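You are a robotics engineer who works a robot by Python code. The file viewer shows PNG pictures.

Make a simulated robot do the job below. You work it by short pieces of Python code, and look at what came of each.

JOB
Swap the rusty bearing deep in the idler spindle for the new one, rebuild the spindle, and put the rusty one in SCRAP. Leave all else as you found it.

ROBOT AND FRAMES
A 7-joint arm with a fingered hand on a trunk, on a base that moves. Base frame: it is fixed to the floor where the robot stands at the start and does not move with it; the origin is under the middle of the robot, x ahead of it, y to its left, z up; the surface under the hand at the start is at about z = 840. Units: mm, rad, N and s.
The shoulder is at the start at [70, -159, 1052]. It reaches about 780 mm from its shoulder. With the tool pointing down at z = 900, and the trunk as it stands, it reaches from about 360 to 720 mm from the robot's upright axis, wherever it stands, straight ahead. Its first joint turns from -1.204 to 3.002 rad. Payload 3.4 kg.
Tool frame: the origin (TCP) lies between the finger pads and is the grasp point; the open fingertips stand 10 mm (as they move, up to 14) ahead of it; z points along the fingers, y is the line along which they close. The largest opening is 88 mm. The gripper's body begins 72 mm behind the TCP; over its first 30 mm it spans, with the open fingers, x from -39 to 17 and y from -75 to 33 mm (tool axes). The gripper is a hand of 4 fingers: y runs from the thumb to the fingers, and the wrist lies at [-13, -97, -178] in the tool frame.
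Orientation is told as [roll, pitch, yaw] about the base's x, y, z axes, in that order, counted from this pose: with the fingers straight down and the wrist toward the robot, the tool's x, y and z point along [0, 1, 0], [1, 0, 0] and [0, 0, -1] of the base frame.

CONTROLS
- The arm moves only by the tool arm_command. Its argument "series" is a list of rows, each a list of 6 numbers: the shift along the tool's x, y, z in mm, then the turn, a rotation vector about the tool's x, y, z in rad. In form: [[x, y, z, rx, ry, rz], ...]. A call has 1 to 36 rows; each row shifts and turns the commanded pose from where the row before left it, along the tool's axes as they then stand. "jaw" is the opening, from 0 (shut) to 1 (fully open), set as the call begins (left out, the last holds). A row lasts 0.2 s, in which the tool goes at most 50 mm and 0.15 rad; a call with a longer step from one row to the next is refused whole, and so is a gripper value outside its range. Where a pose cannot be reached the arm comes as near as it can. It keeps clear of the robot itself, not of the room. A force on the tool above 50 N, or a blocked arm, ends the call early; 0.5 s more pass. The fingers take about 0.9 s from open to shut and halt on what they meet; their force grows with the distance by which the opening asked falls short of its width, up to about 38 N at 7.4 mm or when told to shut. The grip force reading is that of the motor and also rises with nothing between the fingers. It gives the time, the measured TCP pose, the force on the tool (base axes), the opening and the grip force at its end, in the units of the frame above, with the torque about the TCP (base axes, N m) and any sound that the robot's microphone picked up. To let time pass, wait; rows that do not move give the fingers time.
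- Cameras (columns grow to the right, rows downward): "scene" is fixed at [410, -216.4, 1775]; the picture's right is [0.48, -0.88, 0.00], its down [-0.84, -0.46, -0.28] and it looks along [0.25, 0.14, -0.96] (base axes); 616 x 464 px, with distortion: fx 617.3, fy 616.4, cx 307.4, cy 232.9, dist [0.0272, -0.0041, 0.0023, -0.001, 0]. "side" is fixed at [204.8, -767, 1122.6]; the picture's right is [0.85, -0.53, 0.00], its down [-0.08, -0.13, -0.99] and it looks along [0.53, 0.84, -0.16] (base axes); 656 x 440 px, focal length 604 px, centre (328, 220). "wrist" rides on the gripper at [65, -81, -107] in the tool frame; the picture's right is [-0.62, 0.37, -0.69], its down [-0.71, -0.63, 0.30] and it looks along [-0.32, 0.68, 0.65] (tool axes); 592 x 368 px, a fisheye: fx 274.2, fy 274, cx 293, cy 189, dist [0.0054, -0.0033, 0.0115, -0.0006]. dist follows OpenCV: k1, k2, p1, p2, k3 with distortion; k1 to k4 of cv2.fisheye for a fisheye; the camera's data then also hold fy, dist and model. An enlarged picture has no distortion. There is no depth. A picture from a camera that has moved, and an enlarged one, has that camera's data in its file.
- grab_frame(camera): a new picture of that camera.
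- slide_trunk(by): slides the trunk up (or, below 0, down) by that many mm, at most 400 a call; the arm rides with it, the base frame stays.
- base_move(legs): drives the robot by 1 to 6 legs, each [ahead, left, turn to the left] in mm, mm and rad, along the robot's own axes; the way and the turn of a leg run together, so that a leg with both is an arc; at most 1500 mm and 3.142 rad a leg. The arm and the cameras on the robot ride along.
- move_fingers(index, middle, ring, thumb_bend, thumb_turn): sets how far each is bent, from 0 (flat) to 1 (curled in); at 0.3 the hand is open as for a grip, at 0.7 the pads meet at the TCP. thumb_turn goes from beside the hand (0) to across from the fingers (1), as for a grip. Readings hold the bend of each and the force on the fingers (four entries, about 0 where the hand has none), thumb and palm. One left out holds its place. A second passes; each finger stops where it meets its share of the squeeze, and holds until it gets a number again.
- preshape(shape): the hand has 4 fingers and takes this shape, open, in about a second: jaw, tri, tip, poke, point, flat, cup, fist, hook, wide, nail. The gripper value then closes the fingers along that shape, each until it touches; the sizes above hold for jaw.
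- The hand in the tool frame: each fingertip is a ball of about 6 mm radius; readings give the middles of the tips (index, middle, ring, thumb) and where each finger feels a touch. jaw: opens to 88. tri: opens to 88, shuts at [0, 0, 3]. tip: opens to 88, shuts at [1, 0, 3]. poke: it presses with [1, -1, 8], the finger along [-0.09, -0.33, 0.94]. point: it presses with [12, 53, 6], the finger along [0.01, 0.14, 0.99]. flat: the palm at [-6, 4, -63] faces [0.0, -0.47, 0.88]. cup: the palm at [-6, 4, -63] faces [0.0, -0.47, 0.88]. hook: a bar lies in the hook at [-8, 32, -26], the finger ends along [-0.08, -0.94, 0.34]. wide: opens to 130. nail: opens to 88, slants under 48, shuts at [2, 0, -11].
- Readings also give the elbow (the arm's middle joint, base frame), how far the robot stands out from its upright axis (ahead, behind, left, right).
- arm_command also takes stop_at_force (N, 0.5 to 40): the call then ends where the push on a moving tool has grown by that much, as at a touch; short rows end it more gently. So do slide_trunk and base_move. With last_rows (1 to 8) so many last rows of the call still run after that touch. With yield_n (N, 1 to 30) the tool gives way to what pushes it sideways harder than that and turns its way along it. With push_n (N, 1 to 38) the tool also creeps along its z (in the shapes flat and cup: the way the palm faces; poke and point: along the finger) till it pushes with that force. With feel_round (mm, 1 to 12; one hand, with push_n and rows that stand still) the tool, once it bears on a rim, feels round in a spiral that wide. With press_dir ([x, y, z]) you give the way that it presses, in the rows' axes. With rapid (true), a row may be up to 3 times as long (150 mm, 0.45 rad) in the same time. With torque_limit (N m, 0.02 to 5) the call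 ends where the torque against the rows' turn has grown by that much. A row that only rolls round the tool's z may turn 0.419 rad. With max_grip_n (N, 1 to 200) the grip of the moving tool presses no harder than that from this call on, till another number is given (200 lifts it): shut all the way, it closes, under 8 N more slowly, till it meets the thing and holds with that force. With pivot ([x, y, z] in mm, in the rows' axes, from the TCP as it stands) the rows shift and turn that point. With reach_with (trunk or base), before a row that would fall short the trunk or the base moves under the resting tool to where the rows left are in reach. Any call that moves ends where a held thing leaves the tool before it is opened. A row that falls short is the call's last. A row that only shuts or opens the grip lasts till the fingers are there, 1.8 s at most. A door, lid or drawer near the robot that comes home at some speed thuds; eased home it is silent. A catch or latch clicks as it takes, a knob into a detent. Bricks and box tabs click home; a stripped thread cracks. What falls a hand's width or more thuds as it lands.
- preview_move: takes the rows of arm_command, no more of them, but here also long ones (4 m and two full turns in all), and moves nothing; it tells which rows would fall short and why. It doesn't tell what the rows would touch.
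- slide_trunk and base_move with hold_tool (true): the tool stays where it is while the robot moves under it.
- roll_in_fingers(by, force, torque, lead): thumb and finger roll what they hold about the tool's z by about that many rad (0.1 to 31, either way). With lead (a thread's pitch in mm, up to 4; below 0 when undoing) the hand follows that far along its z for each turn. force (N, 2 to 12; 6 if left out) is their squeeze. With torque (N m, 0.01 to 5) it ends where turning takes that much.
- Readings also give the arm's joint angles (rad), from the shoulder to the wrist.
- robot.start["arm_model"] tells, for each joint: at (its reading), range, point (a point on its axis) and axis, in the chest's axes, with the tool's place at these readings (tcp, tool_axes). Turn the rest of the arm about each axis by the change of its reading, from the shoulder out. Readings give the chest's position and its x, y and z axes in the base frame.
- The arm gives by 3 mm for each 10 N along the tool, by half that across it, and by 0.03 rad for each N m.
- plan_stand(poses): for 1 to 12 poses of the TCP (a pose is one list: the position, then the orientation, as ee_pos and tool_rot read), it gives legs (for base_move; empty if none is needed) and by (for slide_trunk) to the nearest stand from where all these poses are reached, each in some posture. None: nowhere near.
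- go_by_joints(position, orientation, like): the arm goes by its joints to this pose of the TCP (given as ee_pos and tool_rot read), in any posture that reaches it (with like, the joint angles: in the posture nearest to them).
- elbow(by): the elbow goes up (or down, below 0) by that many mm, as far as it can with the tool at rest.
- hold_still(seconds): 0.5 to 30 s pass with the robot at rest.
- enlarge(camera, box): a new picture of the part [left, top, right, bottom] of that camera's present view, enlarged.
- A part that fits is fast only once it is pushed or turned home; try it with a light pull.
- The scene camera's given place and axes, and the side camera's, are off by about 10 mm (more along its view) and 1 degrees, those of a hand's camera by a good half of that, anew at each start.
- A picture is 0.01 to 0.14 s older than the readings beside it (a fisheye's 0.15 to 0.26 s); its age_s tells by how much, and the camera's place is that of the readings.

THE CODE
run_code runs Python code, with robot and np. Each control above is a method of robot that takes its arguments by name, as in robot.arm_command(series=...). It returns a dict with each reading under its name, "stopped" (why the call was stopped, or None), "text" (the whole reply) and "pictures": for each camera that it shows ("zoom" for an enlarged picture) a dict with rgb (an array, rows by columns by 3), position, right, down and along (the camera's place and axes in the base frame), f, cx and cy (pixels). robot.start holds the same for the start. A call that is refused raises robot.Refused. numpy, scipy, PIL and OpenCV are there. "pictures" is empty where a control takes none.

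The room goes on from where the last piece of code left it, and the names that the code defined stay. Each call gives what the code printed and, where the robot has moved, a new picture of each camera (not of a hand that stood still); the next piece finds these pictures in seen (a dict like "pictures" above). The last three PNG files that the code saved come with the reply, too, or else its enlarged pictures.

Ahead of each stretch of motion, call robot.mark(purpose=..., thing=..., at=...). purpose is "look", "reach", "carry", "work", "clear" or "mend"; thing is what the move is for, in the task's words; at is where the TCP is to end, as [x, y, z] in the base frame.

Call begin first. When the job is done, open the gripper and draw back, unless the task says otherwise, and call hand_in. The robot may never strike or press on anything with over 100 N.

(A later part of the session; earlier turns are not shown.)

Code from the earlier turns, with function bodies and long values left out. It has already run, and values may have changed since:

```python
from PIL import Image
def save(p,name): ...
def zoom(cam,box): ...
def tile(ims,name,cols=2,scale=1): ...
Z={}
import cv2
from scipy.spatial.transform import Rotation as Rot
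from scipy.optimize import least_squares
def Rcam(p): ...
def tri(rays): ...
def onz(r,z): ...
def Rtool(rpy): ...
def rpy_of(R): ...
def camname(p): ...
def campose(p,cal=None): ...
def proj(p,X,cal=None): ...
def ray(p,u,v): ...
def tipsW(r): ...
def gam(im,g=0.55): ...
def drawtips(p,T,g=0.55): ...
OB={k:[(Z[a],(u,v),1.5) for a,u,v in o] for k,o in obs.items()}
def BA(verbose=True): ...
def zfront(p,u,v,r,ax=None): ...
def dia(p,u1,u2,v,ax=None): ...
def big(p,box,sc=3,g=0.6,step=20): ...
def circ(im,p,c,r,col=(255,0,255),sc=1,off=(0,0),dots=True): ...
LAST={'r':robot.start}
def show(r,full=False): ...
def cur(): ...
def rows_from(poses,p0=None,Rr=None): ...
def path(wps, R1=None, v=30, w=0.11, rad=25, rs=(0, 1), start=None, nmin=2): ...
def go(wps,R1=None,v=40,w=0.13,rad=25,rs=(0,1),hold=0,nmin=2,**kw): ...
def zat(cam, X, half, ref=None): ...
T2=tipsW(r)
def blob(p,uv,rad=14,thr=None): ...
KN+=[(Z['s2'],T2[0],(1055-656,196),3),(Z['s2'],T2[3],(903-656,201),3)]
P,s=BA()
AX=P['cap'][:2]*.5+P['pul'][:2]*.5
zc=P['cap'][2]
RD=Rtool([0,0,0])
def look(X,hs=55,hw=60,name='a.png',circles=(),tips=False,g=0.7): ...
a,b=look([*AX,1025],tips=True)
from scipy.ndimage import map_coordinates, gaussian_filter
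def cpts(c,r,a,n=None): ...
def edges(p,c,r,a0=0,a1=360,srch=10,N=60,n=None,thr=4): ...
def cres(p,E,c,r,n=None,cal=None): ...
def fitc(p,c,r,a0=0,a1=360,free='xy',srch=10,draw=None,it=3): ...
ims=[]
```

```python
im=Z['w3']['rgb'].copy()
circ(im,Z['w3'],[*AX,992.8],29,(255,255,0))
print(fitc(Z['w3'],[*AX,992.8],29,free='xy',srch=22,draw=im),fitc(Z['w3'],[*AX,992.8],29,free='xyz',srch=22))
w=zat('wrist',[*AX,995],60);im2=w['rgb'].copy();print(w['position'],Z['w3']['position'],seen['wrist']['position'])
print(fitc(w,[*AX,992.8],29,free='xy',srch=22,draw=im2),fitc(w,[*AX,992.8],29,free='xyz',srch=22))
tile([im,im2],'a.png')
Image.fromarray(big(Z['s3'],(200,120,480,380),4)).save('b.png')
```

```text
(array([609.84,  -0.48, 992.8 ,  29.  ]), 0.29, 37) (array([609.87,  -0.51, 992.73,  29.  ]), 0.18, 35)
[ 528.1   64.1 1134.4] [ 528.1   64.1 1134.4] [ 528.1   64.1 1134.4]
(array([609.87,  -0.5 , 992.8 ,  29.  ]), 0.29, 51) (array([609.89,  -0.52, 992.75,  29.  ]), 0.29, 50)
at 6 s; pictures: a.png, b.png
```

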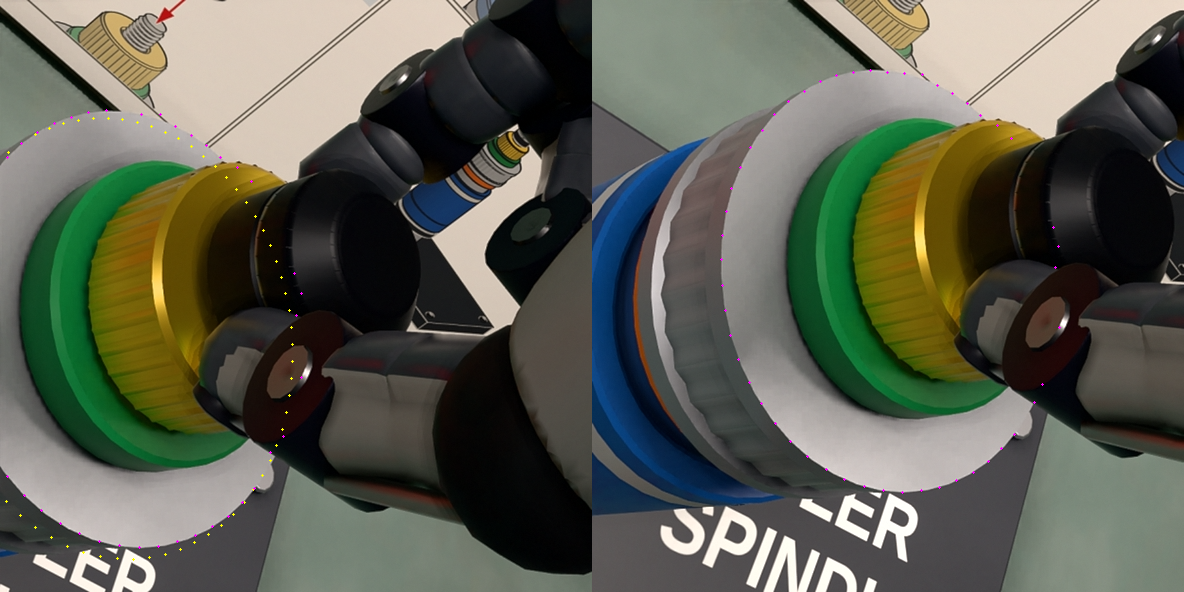

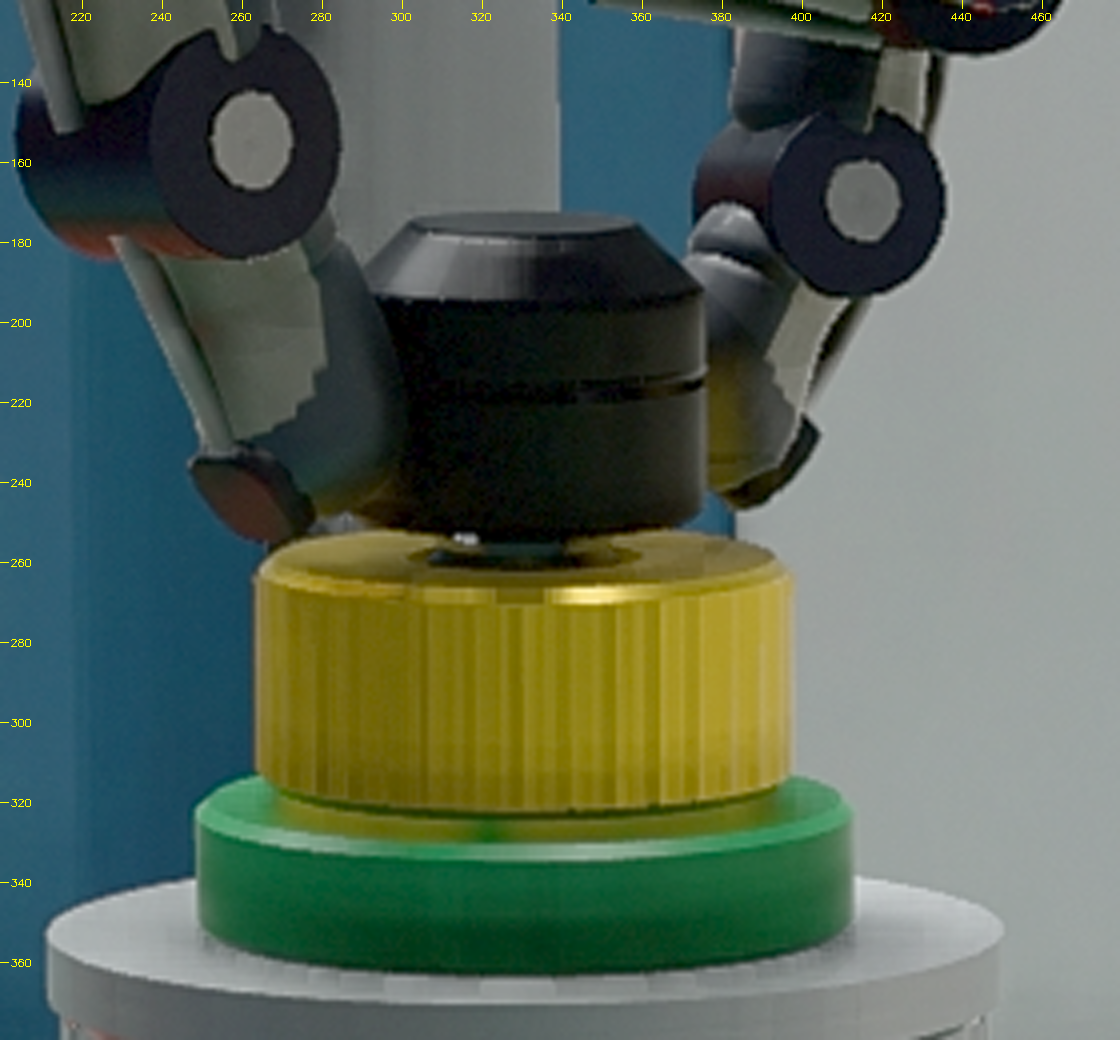

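```python
CMD={'p':np.array([608.8,-0.4,1028.9]),'R':RD.copy()}
def cur(): return CMD['p'].copy(),CMD['R'].copy()
def meas(): r=LAST['r']; return np.array(r['ee_pos'],float),Rtool(r['tool_rot'])
def sync(): CMD['p'],CMD['R']=meas()
def arm(rows,**kw):
    p,R=cur()
    r=show(robot.arm_command(series=rows,**kw))
    for x in rows: p=p+R@np.array(x[:3]);R=R@Rot.from_rotvec(x[3:]).as_matrix()
    pm,Rm=meas()
    if r['stopped'] or 'push_n' in kw or 'yield_n' in kw: sync();print('   (synced to reading; rows would end at',p,')')
    else:
        CMD['p'],CMD['R']=p,R;print('   cmd',p,'err',pm-p,'rot err',np.round(Rot.from_matrix(Rm@R.T).as_rotvec()*1000,1))
    return r
def go(wps,R1=None,v=40,w=0.13,rad=25,rs=(0,1),hold=0,nmin=2,pre=0,**kw):
    rows=[[0]*6]*pre+rows_from(path(wps,R1,v,w,rad,rs,nmin=nmin))+[[0]*6]*hold
    assert len(rows)<=36,len(rows)
    return arm(rows,**kw)
def up(d): return CMD['p']+[0,0,d]
robot.mark(purpose='work',thing='black cap',at=[608.8,-0.4,1034])
r=arm([[0,0,-1,0,0,0]]*5+[[0]*6]*2,stop_at_force=7)
a,b=look([*AX,1025])
```

```text
t8.2 pos[607.5, 0.5, 1029.8] rot[0.001, 0.0, 0.0] F[-0.6, -0.5, 0.0] M[-0.01, -0.01, 0.02] open18.7 g14.4 ff[12.6, 0.1, 0.0, 0.0, 12.2, 0.0] stop:stopped in row 6: the force on the tool changed by as much as was asked; the commanded pose now lies on the row's line, as far along as the tool got
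   | touch: [[1.3, 12.3, 2.5], -, -, [-0.5, -9.1, 1.8]]
   | joints allow a turn about the tool's z of: [1.222, -0.524]
   | heard: pop
   | stopped in row 6: the force on the tool changed by as much as was asked; the commanded pose now lies on the row's line, as far along as the tool got
   (synced to reading; rows would end at [ 608.8   -0.4 1033.9] )
at 8 s; pictures: scene, wrist, side, a.png
```

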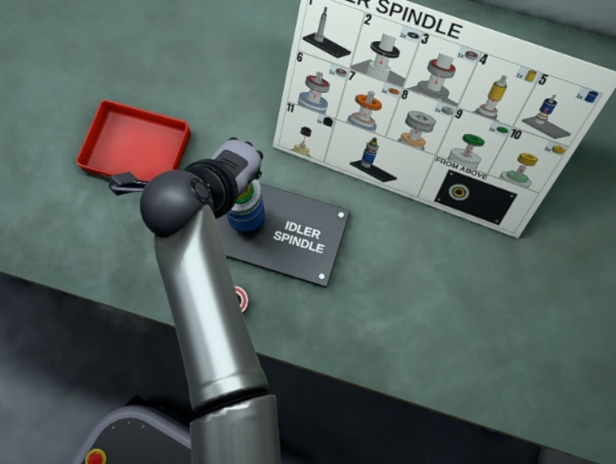

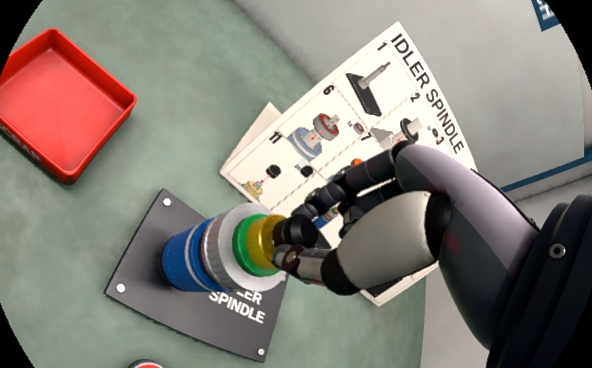

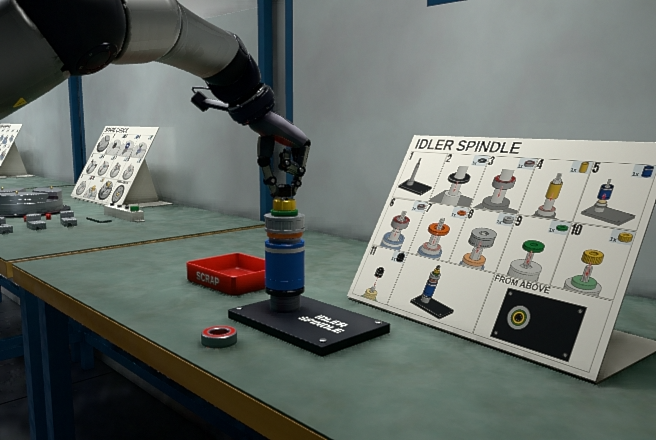

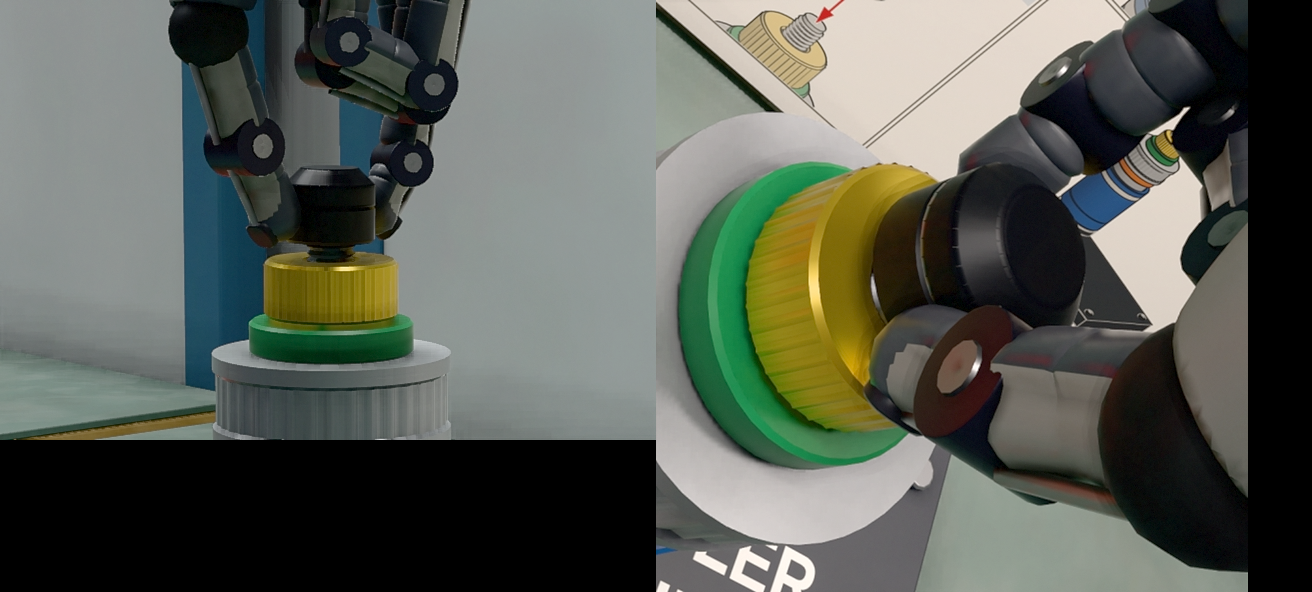

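```python
CMD['p']=np.array([608.8,-0.4,1030.3]);CMD['R']=RD.copy()
def arm(rows,**kw):
    p,R=cur();pts=[(p,R)]
    r=show(robot.arm_command(series=rows,**kw))
    for x in rows: p=p+R@np.array(x[:3]);R=R@Rot.from_rotvec(x[3:]).as_matrix();pts.append((p,R))
    pm,Rm=meas()
    if 'push_n' in kw or 'yield_n' in kw: sync();print('   (synced to reading; rows would end at',p,')')
    elif r['stopped']:
        best=None
        for (a,Ra),(b,Rb) in zip(pts[:-1],pts[1:]):
            d=b-a;t=0 if d@d<1e-9 else np.clip((pm-a)@d/(d@d),0,1);q=a+t*d;e=np.linalg.norm(q-pm)
            if best is None or e<best[0]: best=(e,q,Rot.from_rotvec(t*Rot.from_matrix(Rb@Ra.T).as_rotvec()).as_matrix()@Ra)
        CMD['p'],CMD['R']=best[1],best[2];print('   cmd (on line)',best[1],'off',round(best[0],1))
    else:
        CMD['p'],CMD['R']=p,R;print('   cmd',p,'err',pm-p,'rot err',np.round(Rot.from_matrix(Rm@R.T).as_rotvec()*1000,1))
    return r
def line(d,step=1.5,hold=0,**kw):
    d=np.array(d,float);n=max(1,int(np.ceil(np.linalg.norm(d)/step)));x=list(CMD['R'].T@d/n)+[0,0,0]
    return arm([[float(v) for v in x]]*n+[[0]*6]*hold,**kw)
PARK={'cap':[650,-215],'nut':[655,-280],'green':[660,-355],'pulley':[550,-235],'orange':[560,-325]}
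robot.mark(purpose='carry',thing='black cap',at=[650,-215,851])
r=go([[608.8,-0.4,1065],[625,-100,1050],[650,-215,930],[650,-215,858]],v=40,rad=[18,70,50])
a,b=look([650,-215,850])
```

```text
t11.3 pos[648.2, -214.2, 858.5] rot[0.001, 0.001, 0.0] F[0.1, -0.8, 0.0] M[0.01, 0.01, 0.01] open18.5 g13.6 ff[12.2, 0.0, 0.0, 0.0, 12.1, 0.0] stop:None
   | touch: [[2.4, 13.0, 3.4], -, -, [0.9, -8.9, 1.5]]
   | joints allow a turn about the tool's z of: [1.571, -0.175]
   cmd [ 650. -215.  858.] err [-1.8  0.8  0.5] rot err [ 1.  1. -0.]
at 11 s; pictures: scene, wrist, side, a.png
```

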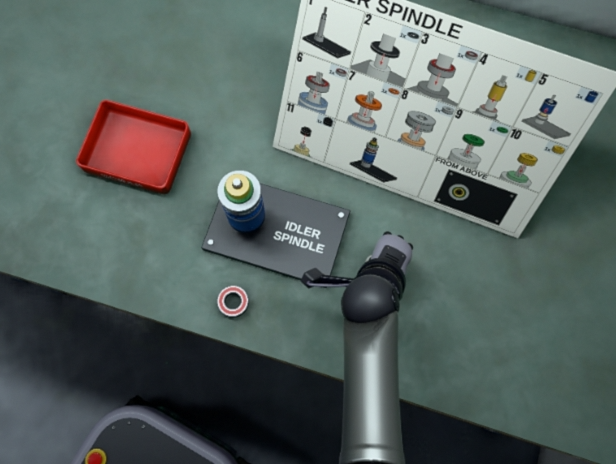

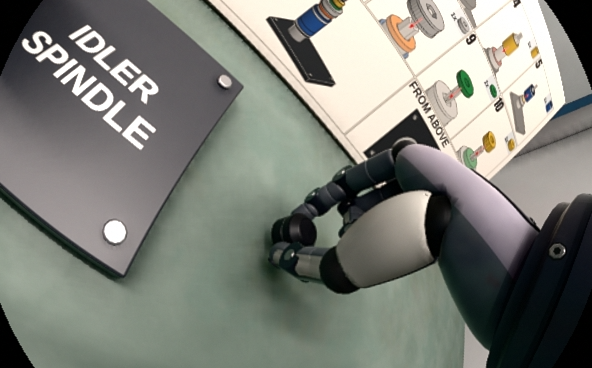

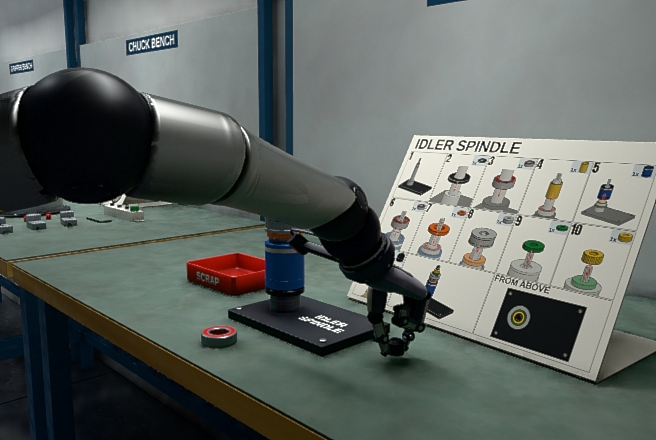

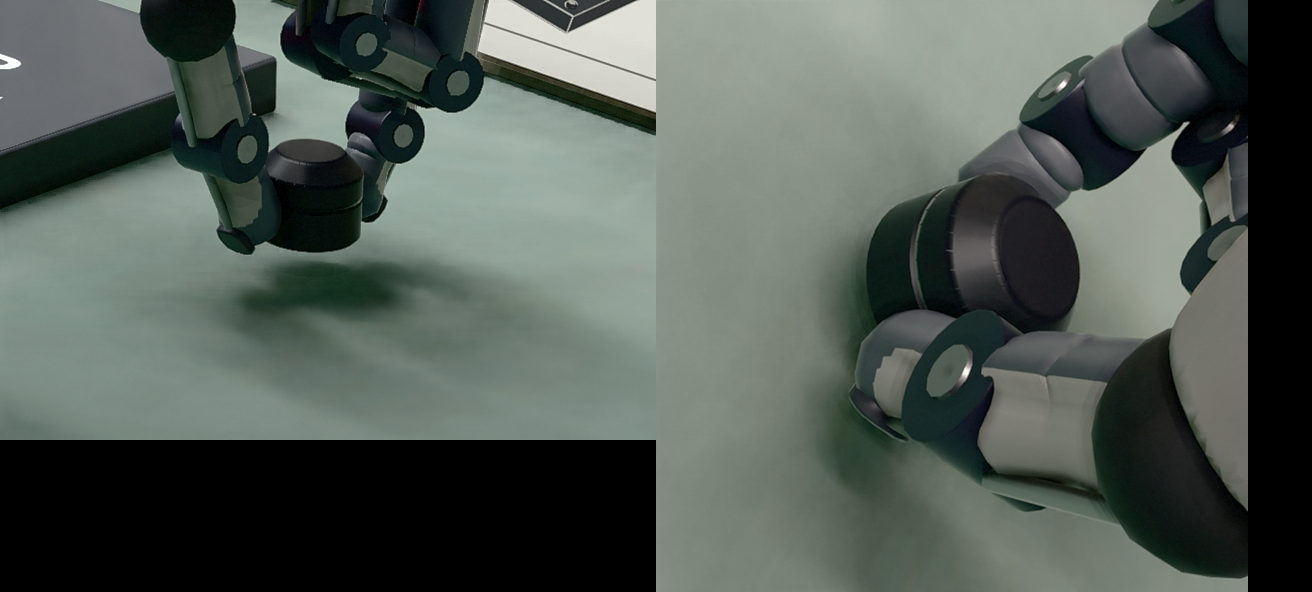

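```python
r=line([0,0,-10],step=1.2,stop_at_force=2.5)
SET={'cap':cur()}
print(r['joint angles'])
a,b=look([650,-215,850])
```

```text
t13.8 pos[648.2, -214.5, 850.2] rot[0.001, 0.001, 0.0] F[0.1, -0.9, -0.8] M[0.03, 0.01, 0.0] open18.5 g14.0 ff[13.0, 0.1, 0.0, 0.1, 12.4, 0.0] stop:stopped in row 9: the force on the tool changed by as much as was asked; the commanded pose now lies on the row's line, as far along as the tool got
   | touch: [[1.7, 12.6, 2.6], -, -, [1.4, -8.5, 1.1]]
   | joints allow a turn about the tool's z of: [1.571, -0.175]
   | stopped in row 9: the force on the tool changed by as much as was asked; the commanded pose now lies on the row's line, as far along as the tool got
   cmd (on line) [ 650.  -215.   850.2] off 1.9
[1.93, 0.716, 0.897, 1.33, 1.524, 0.688, -2.426]
at 14 s; pictures: scene, wrist, side, a.png
```

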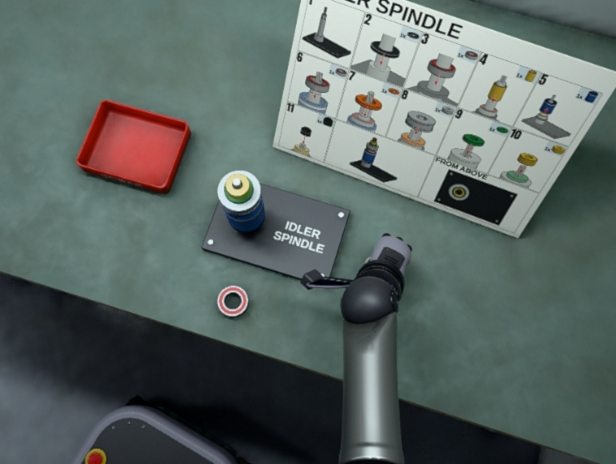

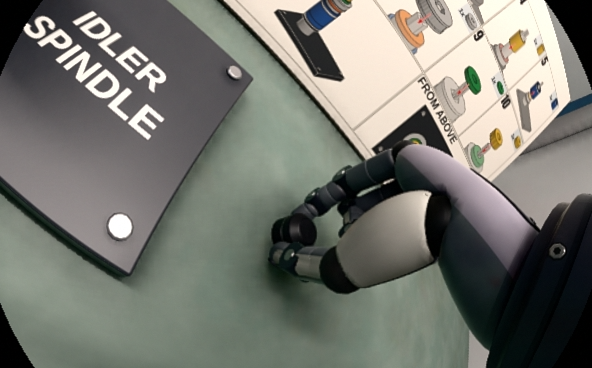

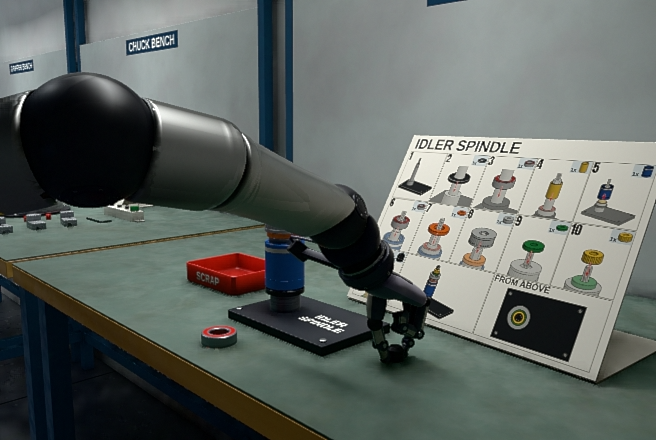

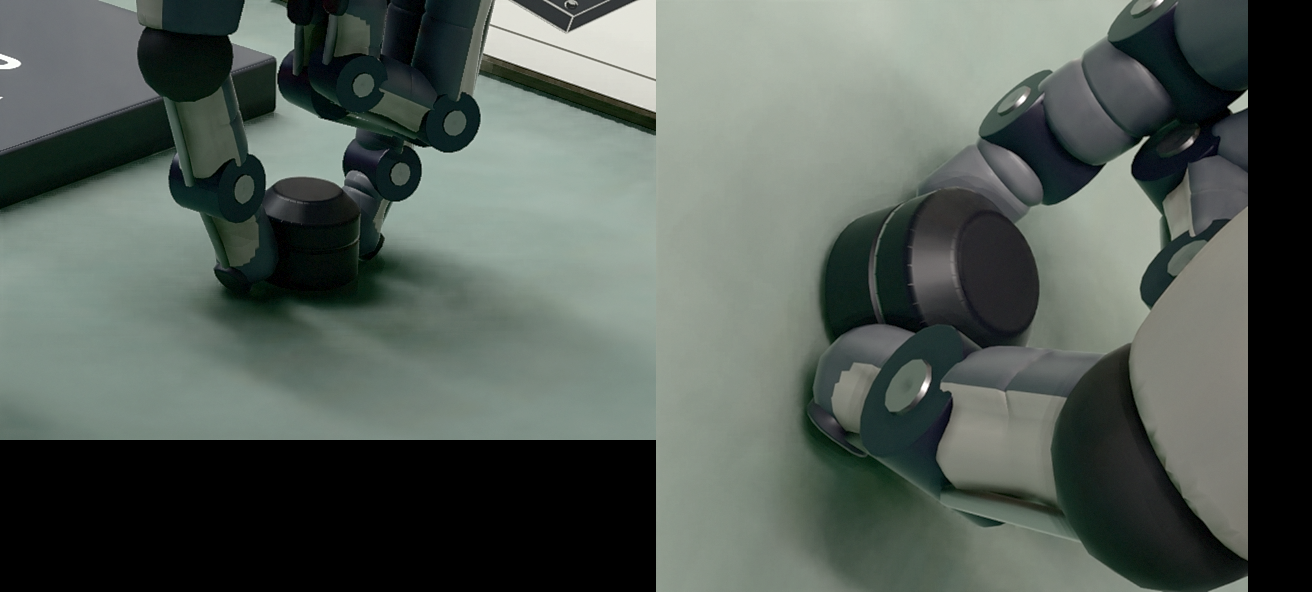

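```python
Z['cap_set']=b
robot.mark(purpose='clear',thing='black cap',at=[650,-215,880])
r=arm([[0]*6,[0,0,-0.5,0,0,0]],jaw=0.42)
robot.mark(purpose='reach',thing='knurled nut',at=[608.5,-0.2,1012])
r=go([[650,-215,930],[625,-110,1060],[608.5,-0.2,1075],[608.5,-0.2,1045]],v=42,rad=[50,60,25],jaw=0.55)
a,b=look([*AX,1020]);Z['s4'],Z['w4']=a,b
Image.fromarray(big(a,(230,130,430,330),5)).save('b.png')
print(fitc(b,[*AX,992.8],29,free='xyz',srch=22))
c=zat('scene',[650,-215,850],52);d=zat('side',[650,-215,850],55);tile([c['rgb'],d['rgb']],'c.png');Z['c_cap']=c;Z['s_cap']=d
```

```text
t15.6 pos[647.0, -215.0, 850.9] rot[0.001, 0.001, 0.0] F[0.6, -0.7, -0.5] M[0.0, 0.01, 0.0] open28.9 g0.0 ff[5.0, 0.0, 0.0, 0.0, 5.0, 0.1] stop:None
   | touch: [[0.4, 13.5, 2.1], -, -, [1.0, -8.7, 1.2]]
   | joints allow a turn about the tool's z of: [1.571, -0.175]
   cmd [ 650.  -215.   850.7] err [-3.   0.   0.2] rot err [ 1.  1. -0.]
t18.9 pos[609.4, 0.4, 1044.1] rot[0.001, 0.001, 0.0] F[0.2, 0.4, -0.2] M[-0.01, 0.0, -0.02] open47.7 g0.1 ff[0.0, 0.0, 0.0, 0.0, 0.1, 0.1] stop:None
   | joints allow a turn about the tool's z of: [1.047, -0.524]
   cmd [ 608.5   -0.2 1045. ] err [ 0.9  0.6 -0.9] rot err [ 1.  1. -0.]
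(array([610.19,  -0.77, 992.86,  29.  ]), 0.38, 44)
at 19 s; pictures: scene, wrist, side, a.png, b.png, c.png
```

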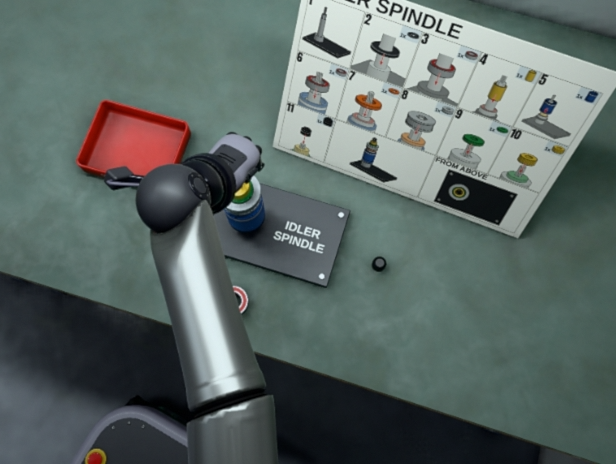

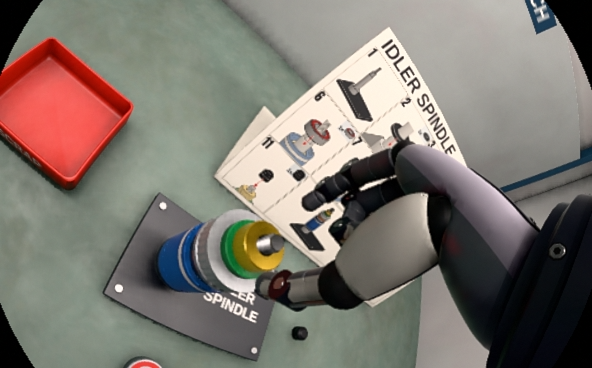

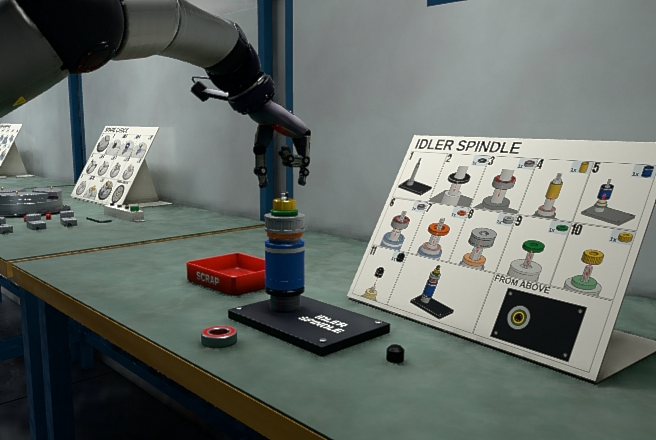

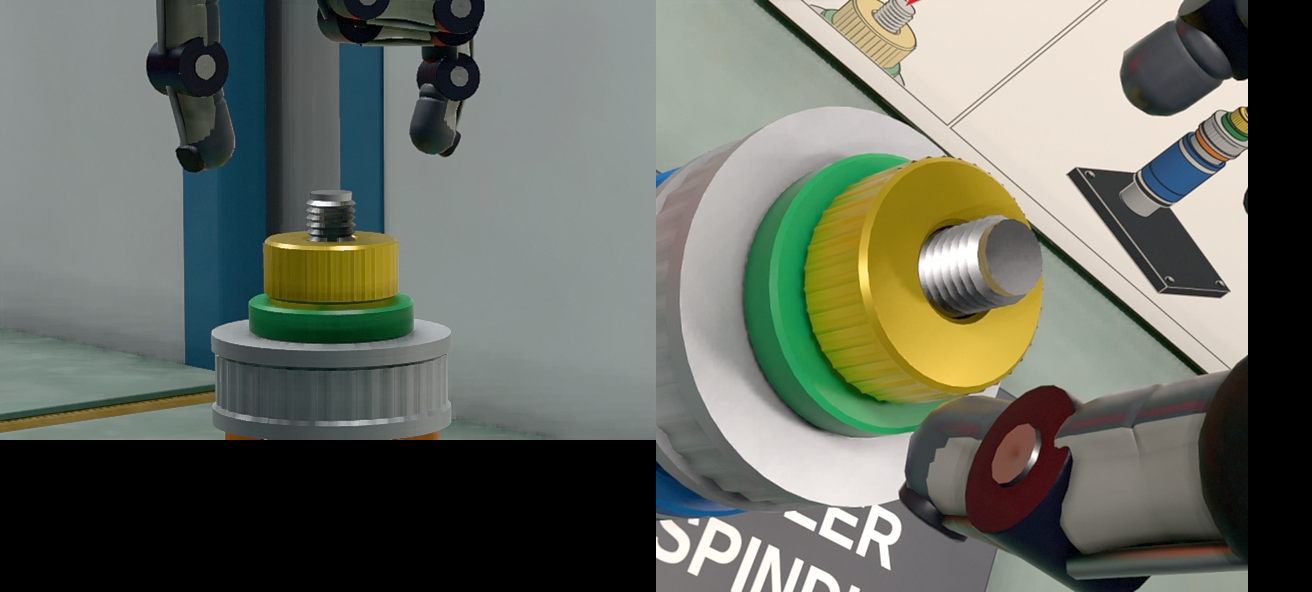

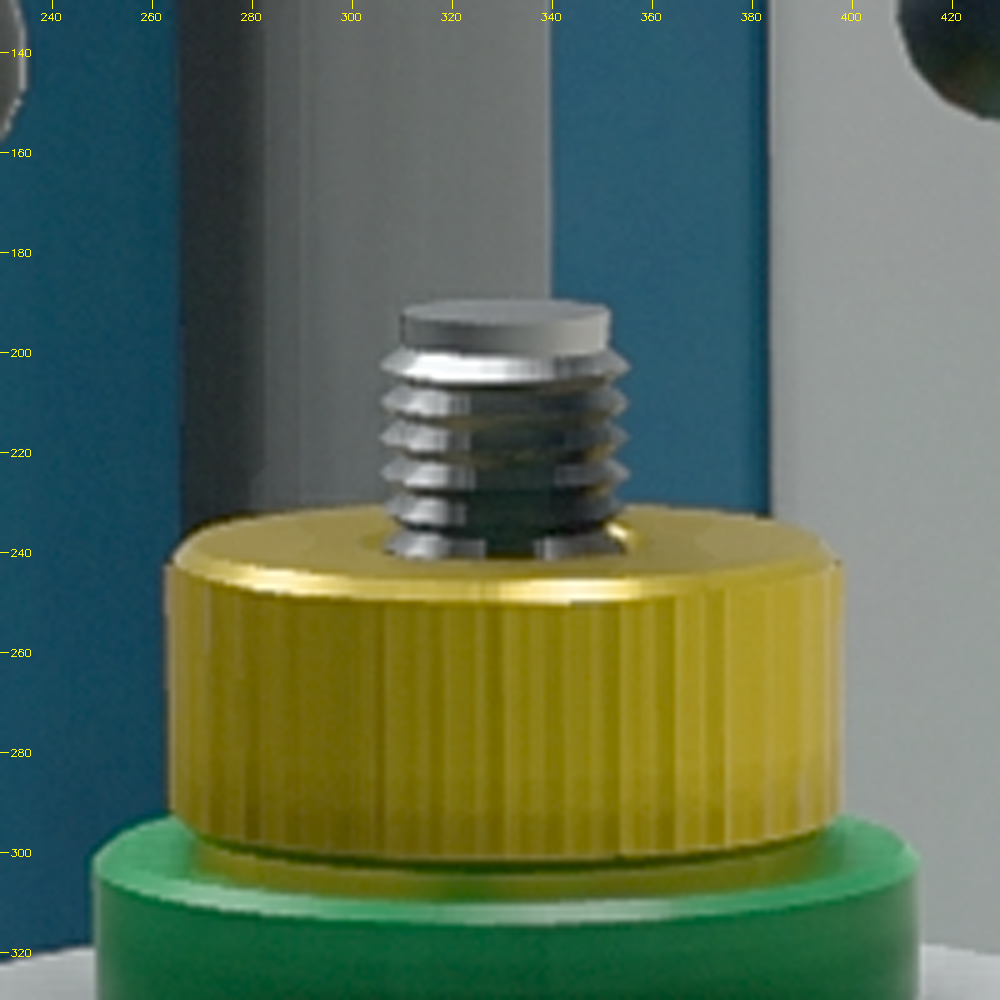

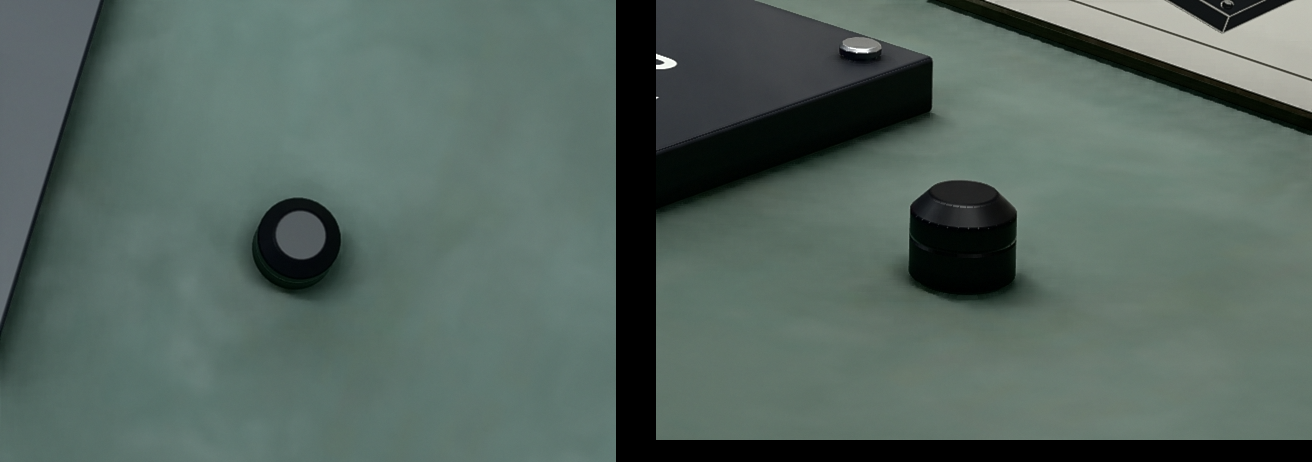

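```python
r=go([[609.1,-1.3,1013]],v=15,jaw=0.46)
a,b=look([*AX,1010],name='b.png');print(fitc(b,[609,-.5,992.8],29,free='xyz',srch=22))
robot.mark(purpose='work',thing='knurled nut',at=[609,-1,1014])
r=show(robot.roll_in_fingers(by=-3.0,force=8,lead=-1.75),True)
a,b=look([*AX,1010]);print(fitc(b,[609,-.5,992.8],29,free='xyz',srch=22))
```

```text
t20.0 pos[608.7, -0.7, 1012.6] rot[0.001, 0.001, 0.0] F[-0.5, 0.0, 0.6] M[0.01, -0.01, 0.02] open40.4 g0.2 ff[0.0, 0.0, 0.0, 0.0, 0.0, 0.1] stop:None
   | joints allow a turn about the tool's z of: [1.222, -0.524]
   cmd [ 609.1   -1.3 1013. ] err [-0.4  0.6 -0.4] rot err [ 1.  1. -0.]
(array([610.32,  -0.07, 992.19,  29.  ]), 0.45, 42)
time: 66.4
ee_pos: [620.0, 3.2, 1014.9]
tool_rot: [-0.005, -0.004, -0.156]
contact_force: [0.3, -0.1, 0.2]
mean force: [0.41, 1.06, -0.05]
moment: [-0.01, -0.01, 0.01]
opening: 58.7
grasp_force: 0.0
shape: tip
bend: [0.44, 0.93, 0.95, 0.42, 1.0]
finger forces: [0.0, 0.1, 0.0, 0.0, 0.0, 0.1]
fingertips: [[0.5, 33.5, 3.2], [-7.0, -2.7, -39.9], [-20.6, -6.2, -47.0], [-0.1, -35.6, 3.6]]
joint angles: [2.176, 0.218, 1.075, 1.236, 1.651, 1.166, -2.002]
elbow: [304.9, -194.7, 1204.4]
trunk travel left (down, up): [-675.0, 165.0]
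robot x, y, heading: [-0.2, 0.2, 0.002]
stands out: [667.0, 225.0, 226.0, 272.0]
chest position: [0.3, -0.0, 1052.5]
chest axes: [[1.0, 0.0, -0.0009], [0.0, 1.0, 0.0007], [0.0009, -0.0007, 1.0]]
fingers rolled: -3.002
strokes: 4
(array([608.94,  -0.55, 993.78,  29.  ]), 0.5, 43)
at 66 s; pictures: scene, wrist, side, b.png, a.png
```

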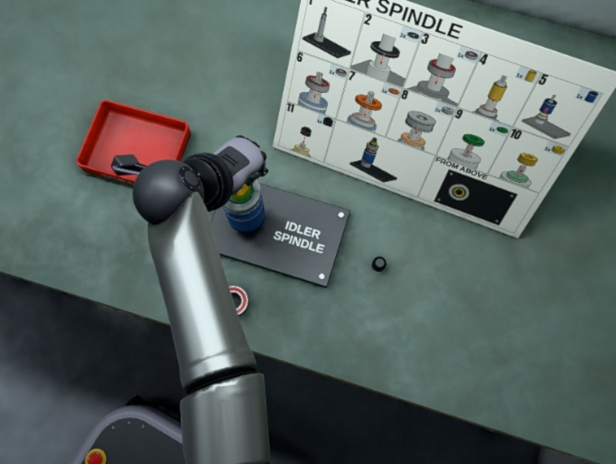

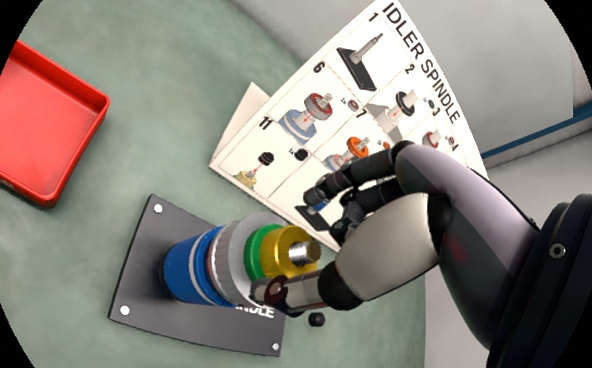

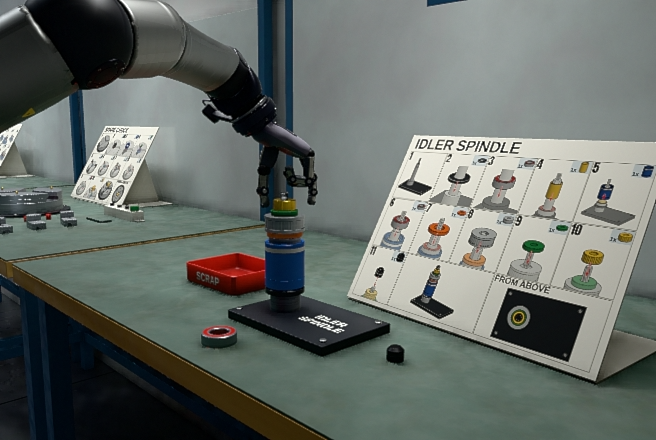

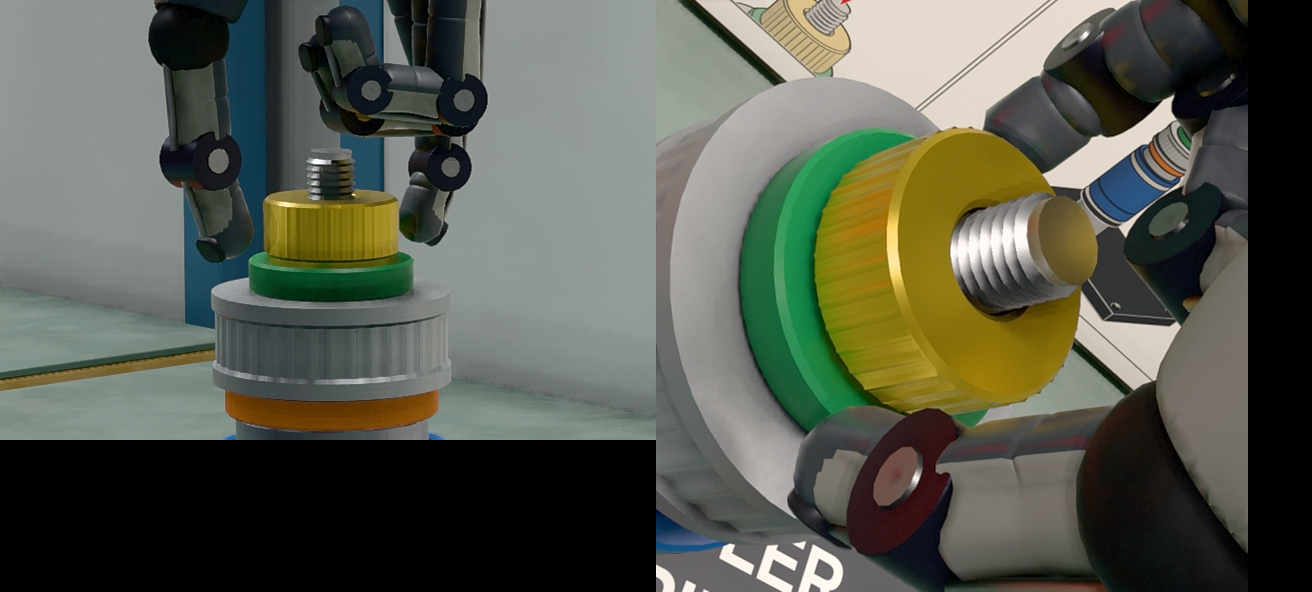

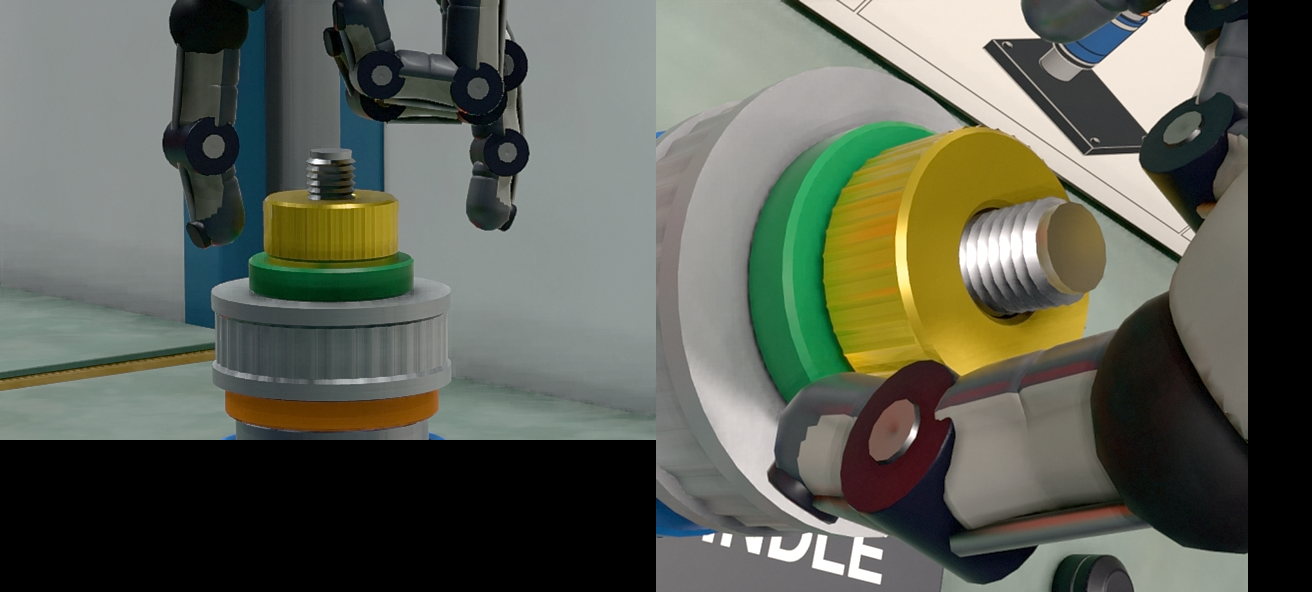

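```python
print(r['stopped'],[k for k in r.keys()])
s5=zat('side',[*AX,1020],55);print(s5['cy'],Z['s4']['cy'],s5['cx'],Z['s4']['cx'])
tile([big(Z['s4'],(245,180,415,330),4),big(s5,(245,180,415,330),4)],'a.png')
A=Z['s4']['rgb'].astype(float);B=s5['rgb'].astype(float)
print(A[240:252,300:360].mean((1,2)));print(B[240:252,300:360].mean((1,2)))
print(A[295:308,310:350].mean((1,2)));print(B[295:308,310:350].mean((1,2)))
import matplotlib; matplotlib.use('Agg'); import matplotlib.pyplot as plt
plt.figure(figsize=(12,4));plt.plot(A[255:290,260:402,0].mean(0));plt.plot(B[255:290,260:402,0].mean(0));plt.savefig('b.png')
```

```text
None ['stopped', 'text', 'time', 'ee_pos', 'tool_rot', 'contact_force', 'mean force', 'moment', 'opening', 'grasp_force', 'shape', 'bend', 'finger forces', 'fingertips', 'joint angles', 'elbow', 'trunk travel left (down, up)', 'robot x, y, heading', 'stands out', 'chest position', 'chest axes', 'fingers rolled', 'strokes', 'pictures']
360.1 360.1 590.4 590.4
[ 52.43  51.82  62.81  65.6   64.66  75.18 143.16 149.83 150.2  152.44  76.12  50.43]
[ 41.29  37.71  48.09  50.66  49.28  60.31 114.08 120.09 119.66 120.99  66.55  52.17]
[42.4  41.79 41.42 41.26 41.32 43.11 46.08 16.63  9.75 18.84 37.23 31.81 29.29]
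[44.23 43.72 42.9  42.83 42.88 44.73 47.89 17.17 10.17 19.68 38.9  33.3  30.55]
Traceback (most recent call last):
  File "code18", line 8, in <module>
    import matplotlib; matplotlib.use('Agg'); import matplotlib.pyplot as plt
    ^^^^^^^^^^^^^^^^^
ModuleNotFoundError: No module named 'matplotlib'
at 66 s; pictures: a.png
```

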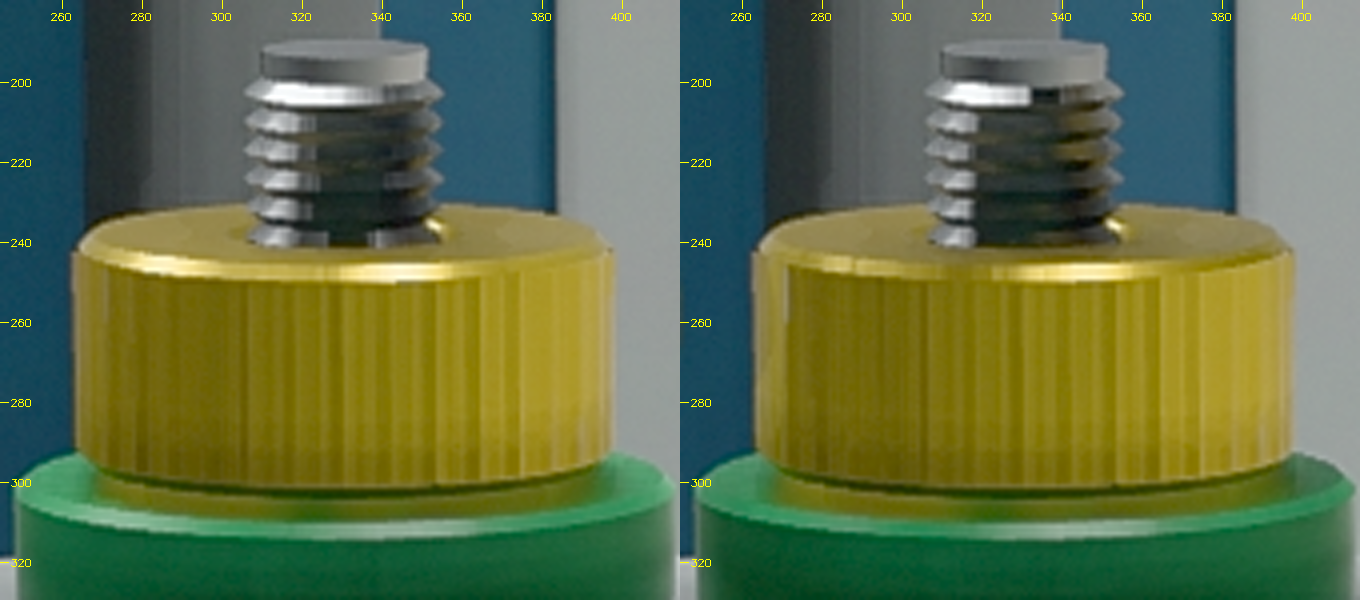

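```python
sync()
AM=robot.start['arm_model'];Q0=np.array(AM['at']);PT=np.array(AM['point']);AXS=np.array(AM['axis']);AXS/=np.linalg.norm(AXS,axis=1)[:,None];RNG=np.array(AM['range'])
def FK(q,chest=(0,0,1053),full=False):
    R=np.eye(3);t=np.zeros(3);pts=[]
    for i in range(7):
        pts.append(R@PT[i]+t+chest)
        Ri=Rot.from_rotvec(AXS[i]*(q[i]-Q0[i])).as_matrix();t=R@(PT[i]-Ri@PT[i])+t;R=R@Ri
    o=(R@np.array(AM['tcp'])+t+chest,R@np.array(AM['tool_axes']).T)
    return (*o,np.array(pts)) if full else o
def IK(p,R,q0,chest=(0,0,1053),m=0.06):
    def f(q):
        a,B=FK(q,chest);return np.r_[(a-p),Rot.from_matrix(B@R.T).as_rotvec()*300,(q-q0)*.5]
    s=least_squares(f,np.clip(q0,RNG[:,0]+m+1e-3,RNG[:,1]-m-1e-3),bounds=(RNG[:,0]+m,RNG[:,1]-m));return s.x,np.linalg.norm(s.fun[:6])
q=np.array(LAST['r']['joint angles']);print(FK(q)[0],meas()[0])
for sg in(1,-1):
    qq=q.copy()
    for y in np.arange(0,3.2,.3)*sg:
        qq,e=IK(np.array([609,-1,1013.]),Rtool([0,0,y]),qq);print(round(y,1),qq,round(e,1))
        if e>5:break
def prev(poses,start=None):
    rows=rows_from(poses,*(start or cur()));print(robot.preview_move(series=rows)['text'])
prev([(np.array([609,-1,1013.]),Rtool([0,0,y])) for y in np.arange(-.2,-2.5,-.2)])
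prev([(np.array([609,-1,1013.]),Rtool([0,0,y])) for y in np.arange(0,2.5,.2)])
```

```text
[ 617.52    4.62 1016.35] [ 620.     3.2 1014.9]
0.0 [ 2.17  0.31  1.1   1.33  1.65  1.09 -2.13] 0.0
0.3 [ 2.11  0.4   1.19  1.33  1.72  1.01 -2.5 ] 0.0
0.6 [ 2.02  0.44  1.31  1.27  1.84  1.   -2.92] 0.0
0.9 [ 1.79  0.54  1.66  1.46  1.57  1.12 -2.94] 58.0
-0.0 [ 2.17  0.31  1.1   1.33  1.65  1.09 -2.13] 0.0
-0.3 [ 2.2   0.2   1.05  1.26  1.65  1.23 -1.84] 0.0
-0.6 [ 2.19  0.08  1.01  1.13  1.69  1.39 -1.62] 0.0
-0.9 [ 2.14 -0.05  0.98  0.92  1.74  1.57 -1.46] 0.0
-1.2 [ 2.02 -0.22  0.95  0.55  1.77  1.77 -1.38] 0.0
-1.5 [ 1.9  -0.34  0.99  0.23  1.69  1.95 -1.28] 16.5
would fall short: row 7, 8, 9, 10, 11, 12 (row 7: the arm is stretched; short by 1.0 mm and 0.07 rad; no clear posture reaches the last pose from here; it does with the base 200.0 mm ahead and 0.0 to the left; with reach_with the robot looks for a place from which the rows are in reach)
fingertips at the last pose, as now bent (base frame): [[583.0, -24.0, 1010.0], [604.0, 6.0, 1053.0], [598.0, 18.0, 1060.0], [634.0, 22.0, 1010.0]]
would fall short: row 5, 6, 7, 8, 9, 10, 11, 12, 13 (row 5: joint 7 at its end (1 is at the shoulder); short by 1.0 mm and 0.105 rad; no clear posture reaches the last pose from here; it does with the base 100.0 mm ahead and 0.0 to the left and the trunk moved by 150.0; with reach_with the robot looks for a place from which the rows are in reach)
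fingertips at the last pose, as now bent (base frame): [[583.0, 22.0, 1010.0], [615.0, 2.0, 1053.0], [626.0, 10.0, 1060.0], [634.0, -25.0, 1010.0]]
at 66 s; pictures: scene, wrist, side
```

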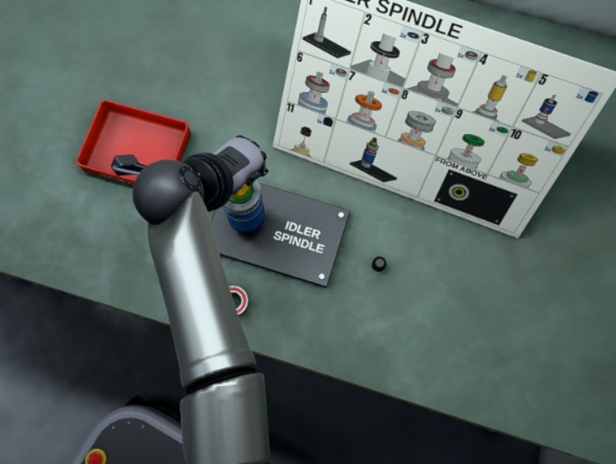

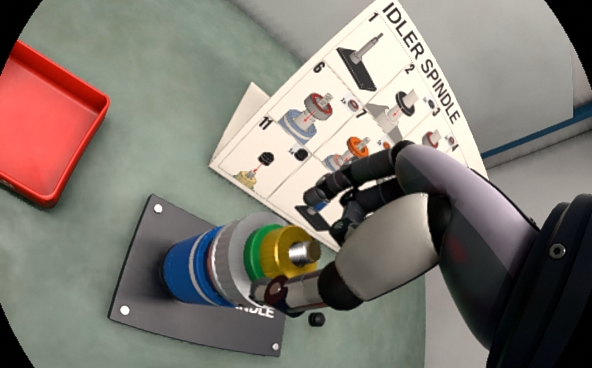

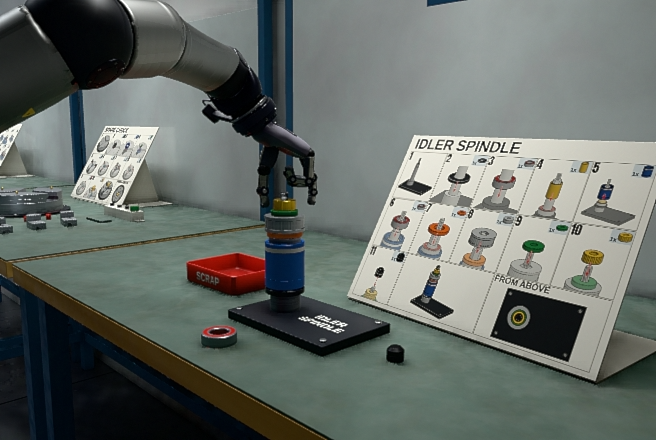

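```python
robot.mark(purpose='mend',thing='knurled nut',at=[609,-1,1013])
r=go([[609.1,-1.0,1013]],Rtool([0,0,-0.9]),v=10,w=0.15,jaw=0.55)
def rel(X): p,R=meas(); return R.T@(np.array(X)-p)
def pul(b,z=992.8,r=29):
    x,e,n=fitc(b,[609.5,-.5,z],r,free='xyz',srch=25);print('   circle',x,e,n,'in tool',rel(x[:3]));return x[:3]
a,b=look([*AX,1010]);x=pul(b)
```

```text
t68.3 pos[607.3, -0.1, 1013.7] rot[0.005, 0.001, -0.899] F[-0.1, 0.1, -0.1] M[0.01, 0.05, 0.01] open46.4 g0.1 ff[0.0, 0.1, 0.0, 0.1, 0.1, 0.1] stop:None
   | joints allow a turn about the tool's z of: [0.349, -1.571]
   cmd [ 609.1   -1.  1013. ] err [-1.8  0.9  0.7] rot err [ 3.9 -3.3  1. ]
   circle [609.9   0.6 992.9  29. ] 0.37 40 in tool [ 2.37  1.09 20.81]
at 68 s; pictures: scene, wrist, side, a.png
```

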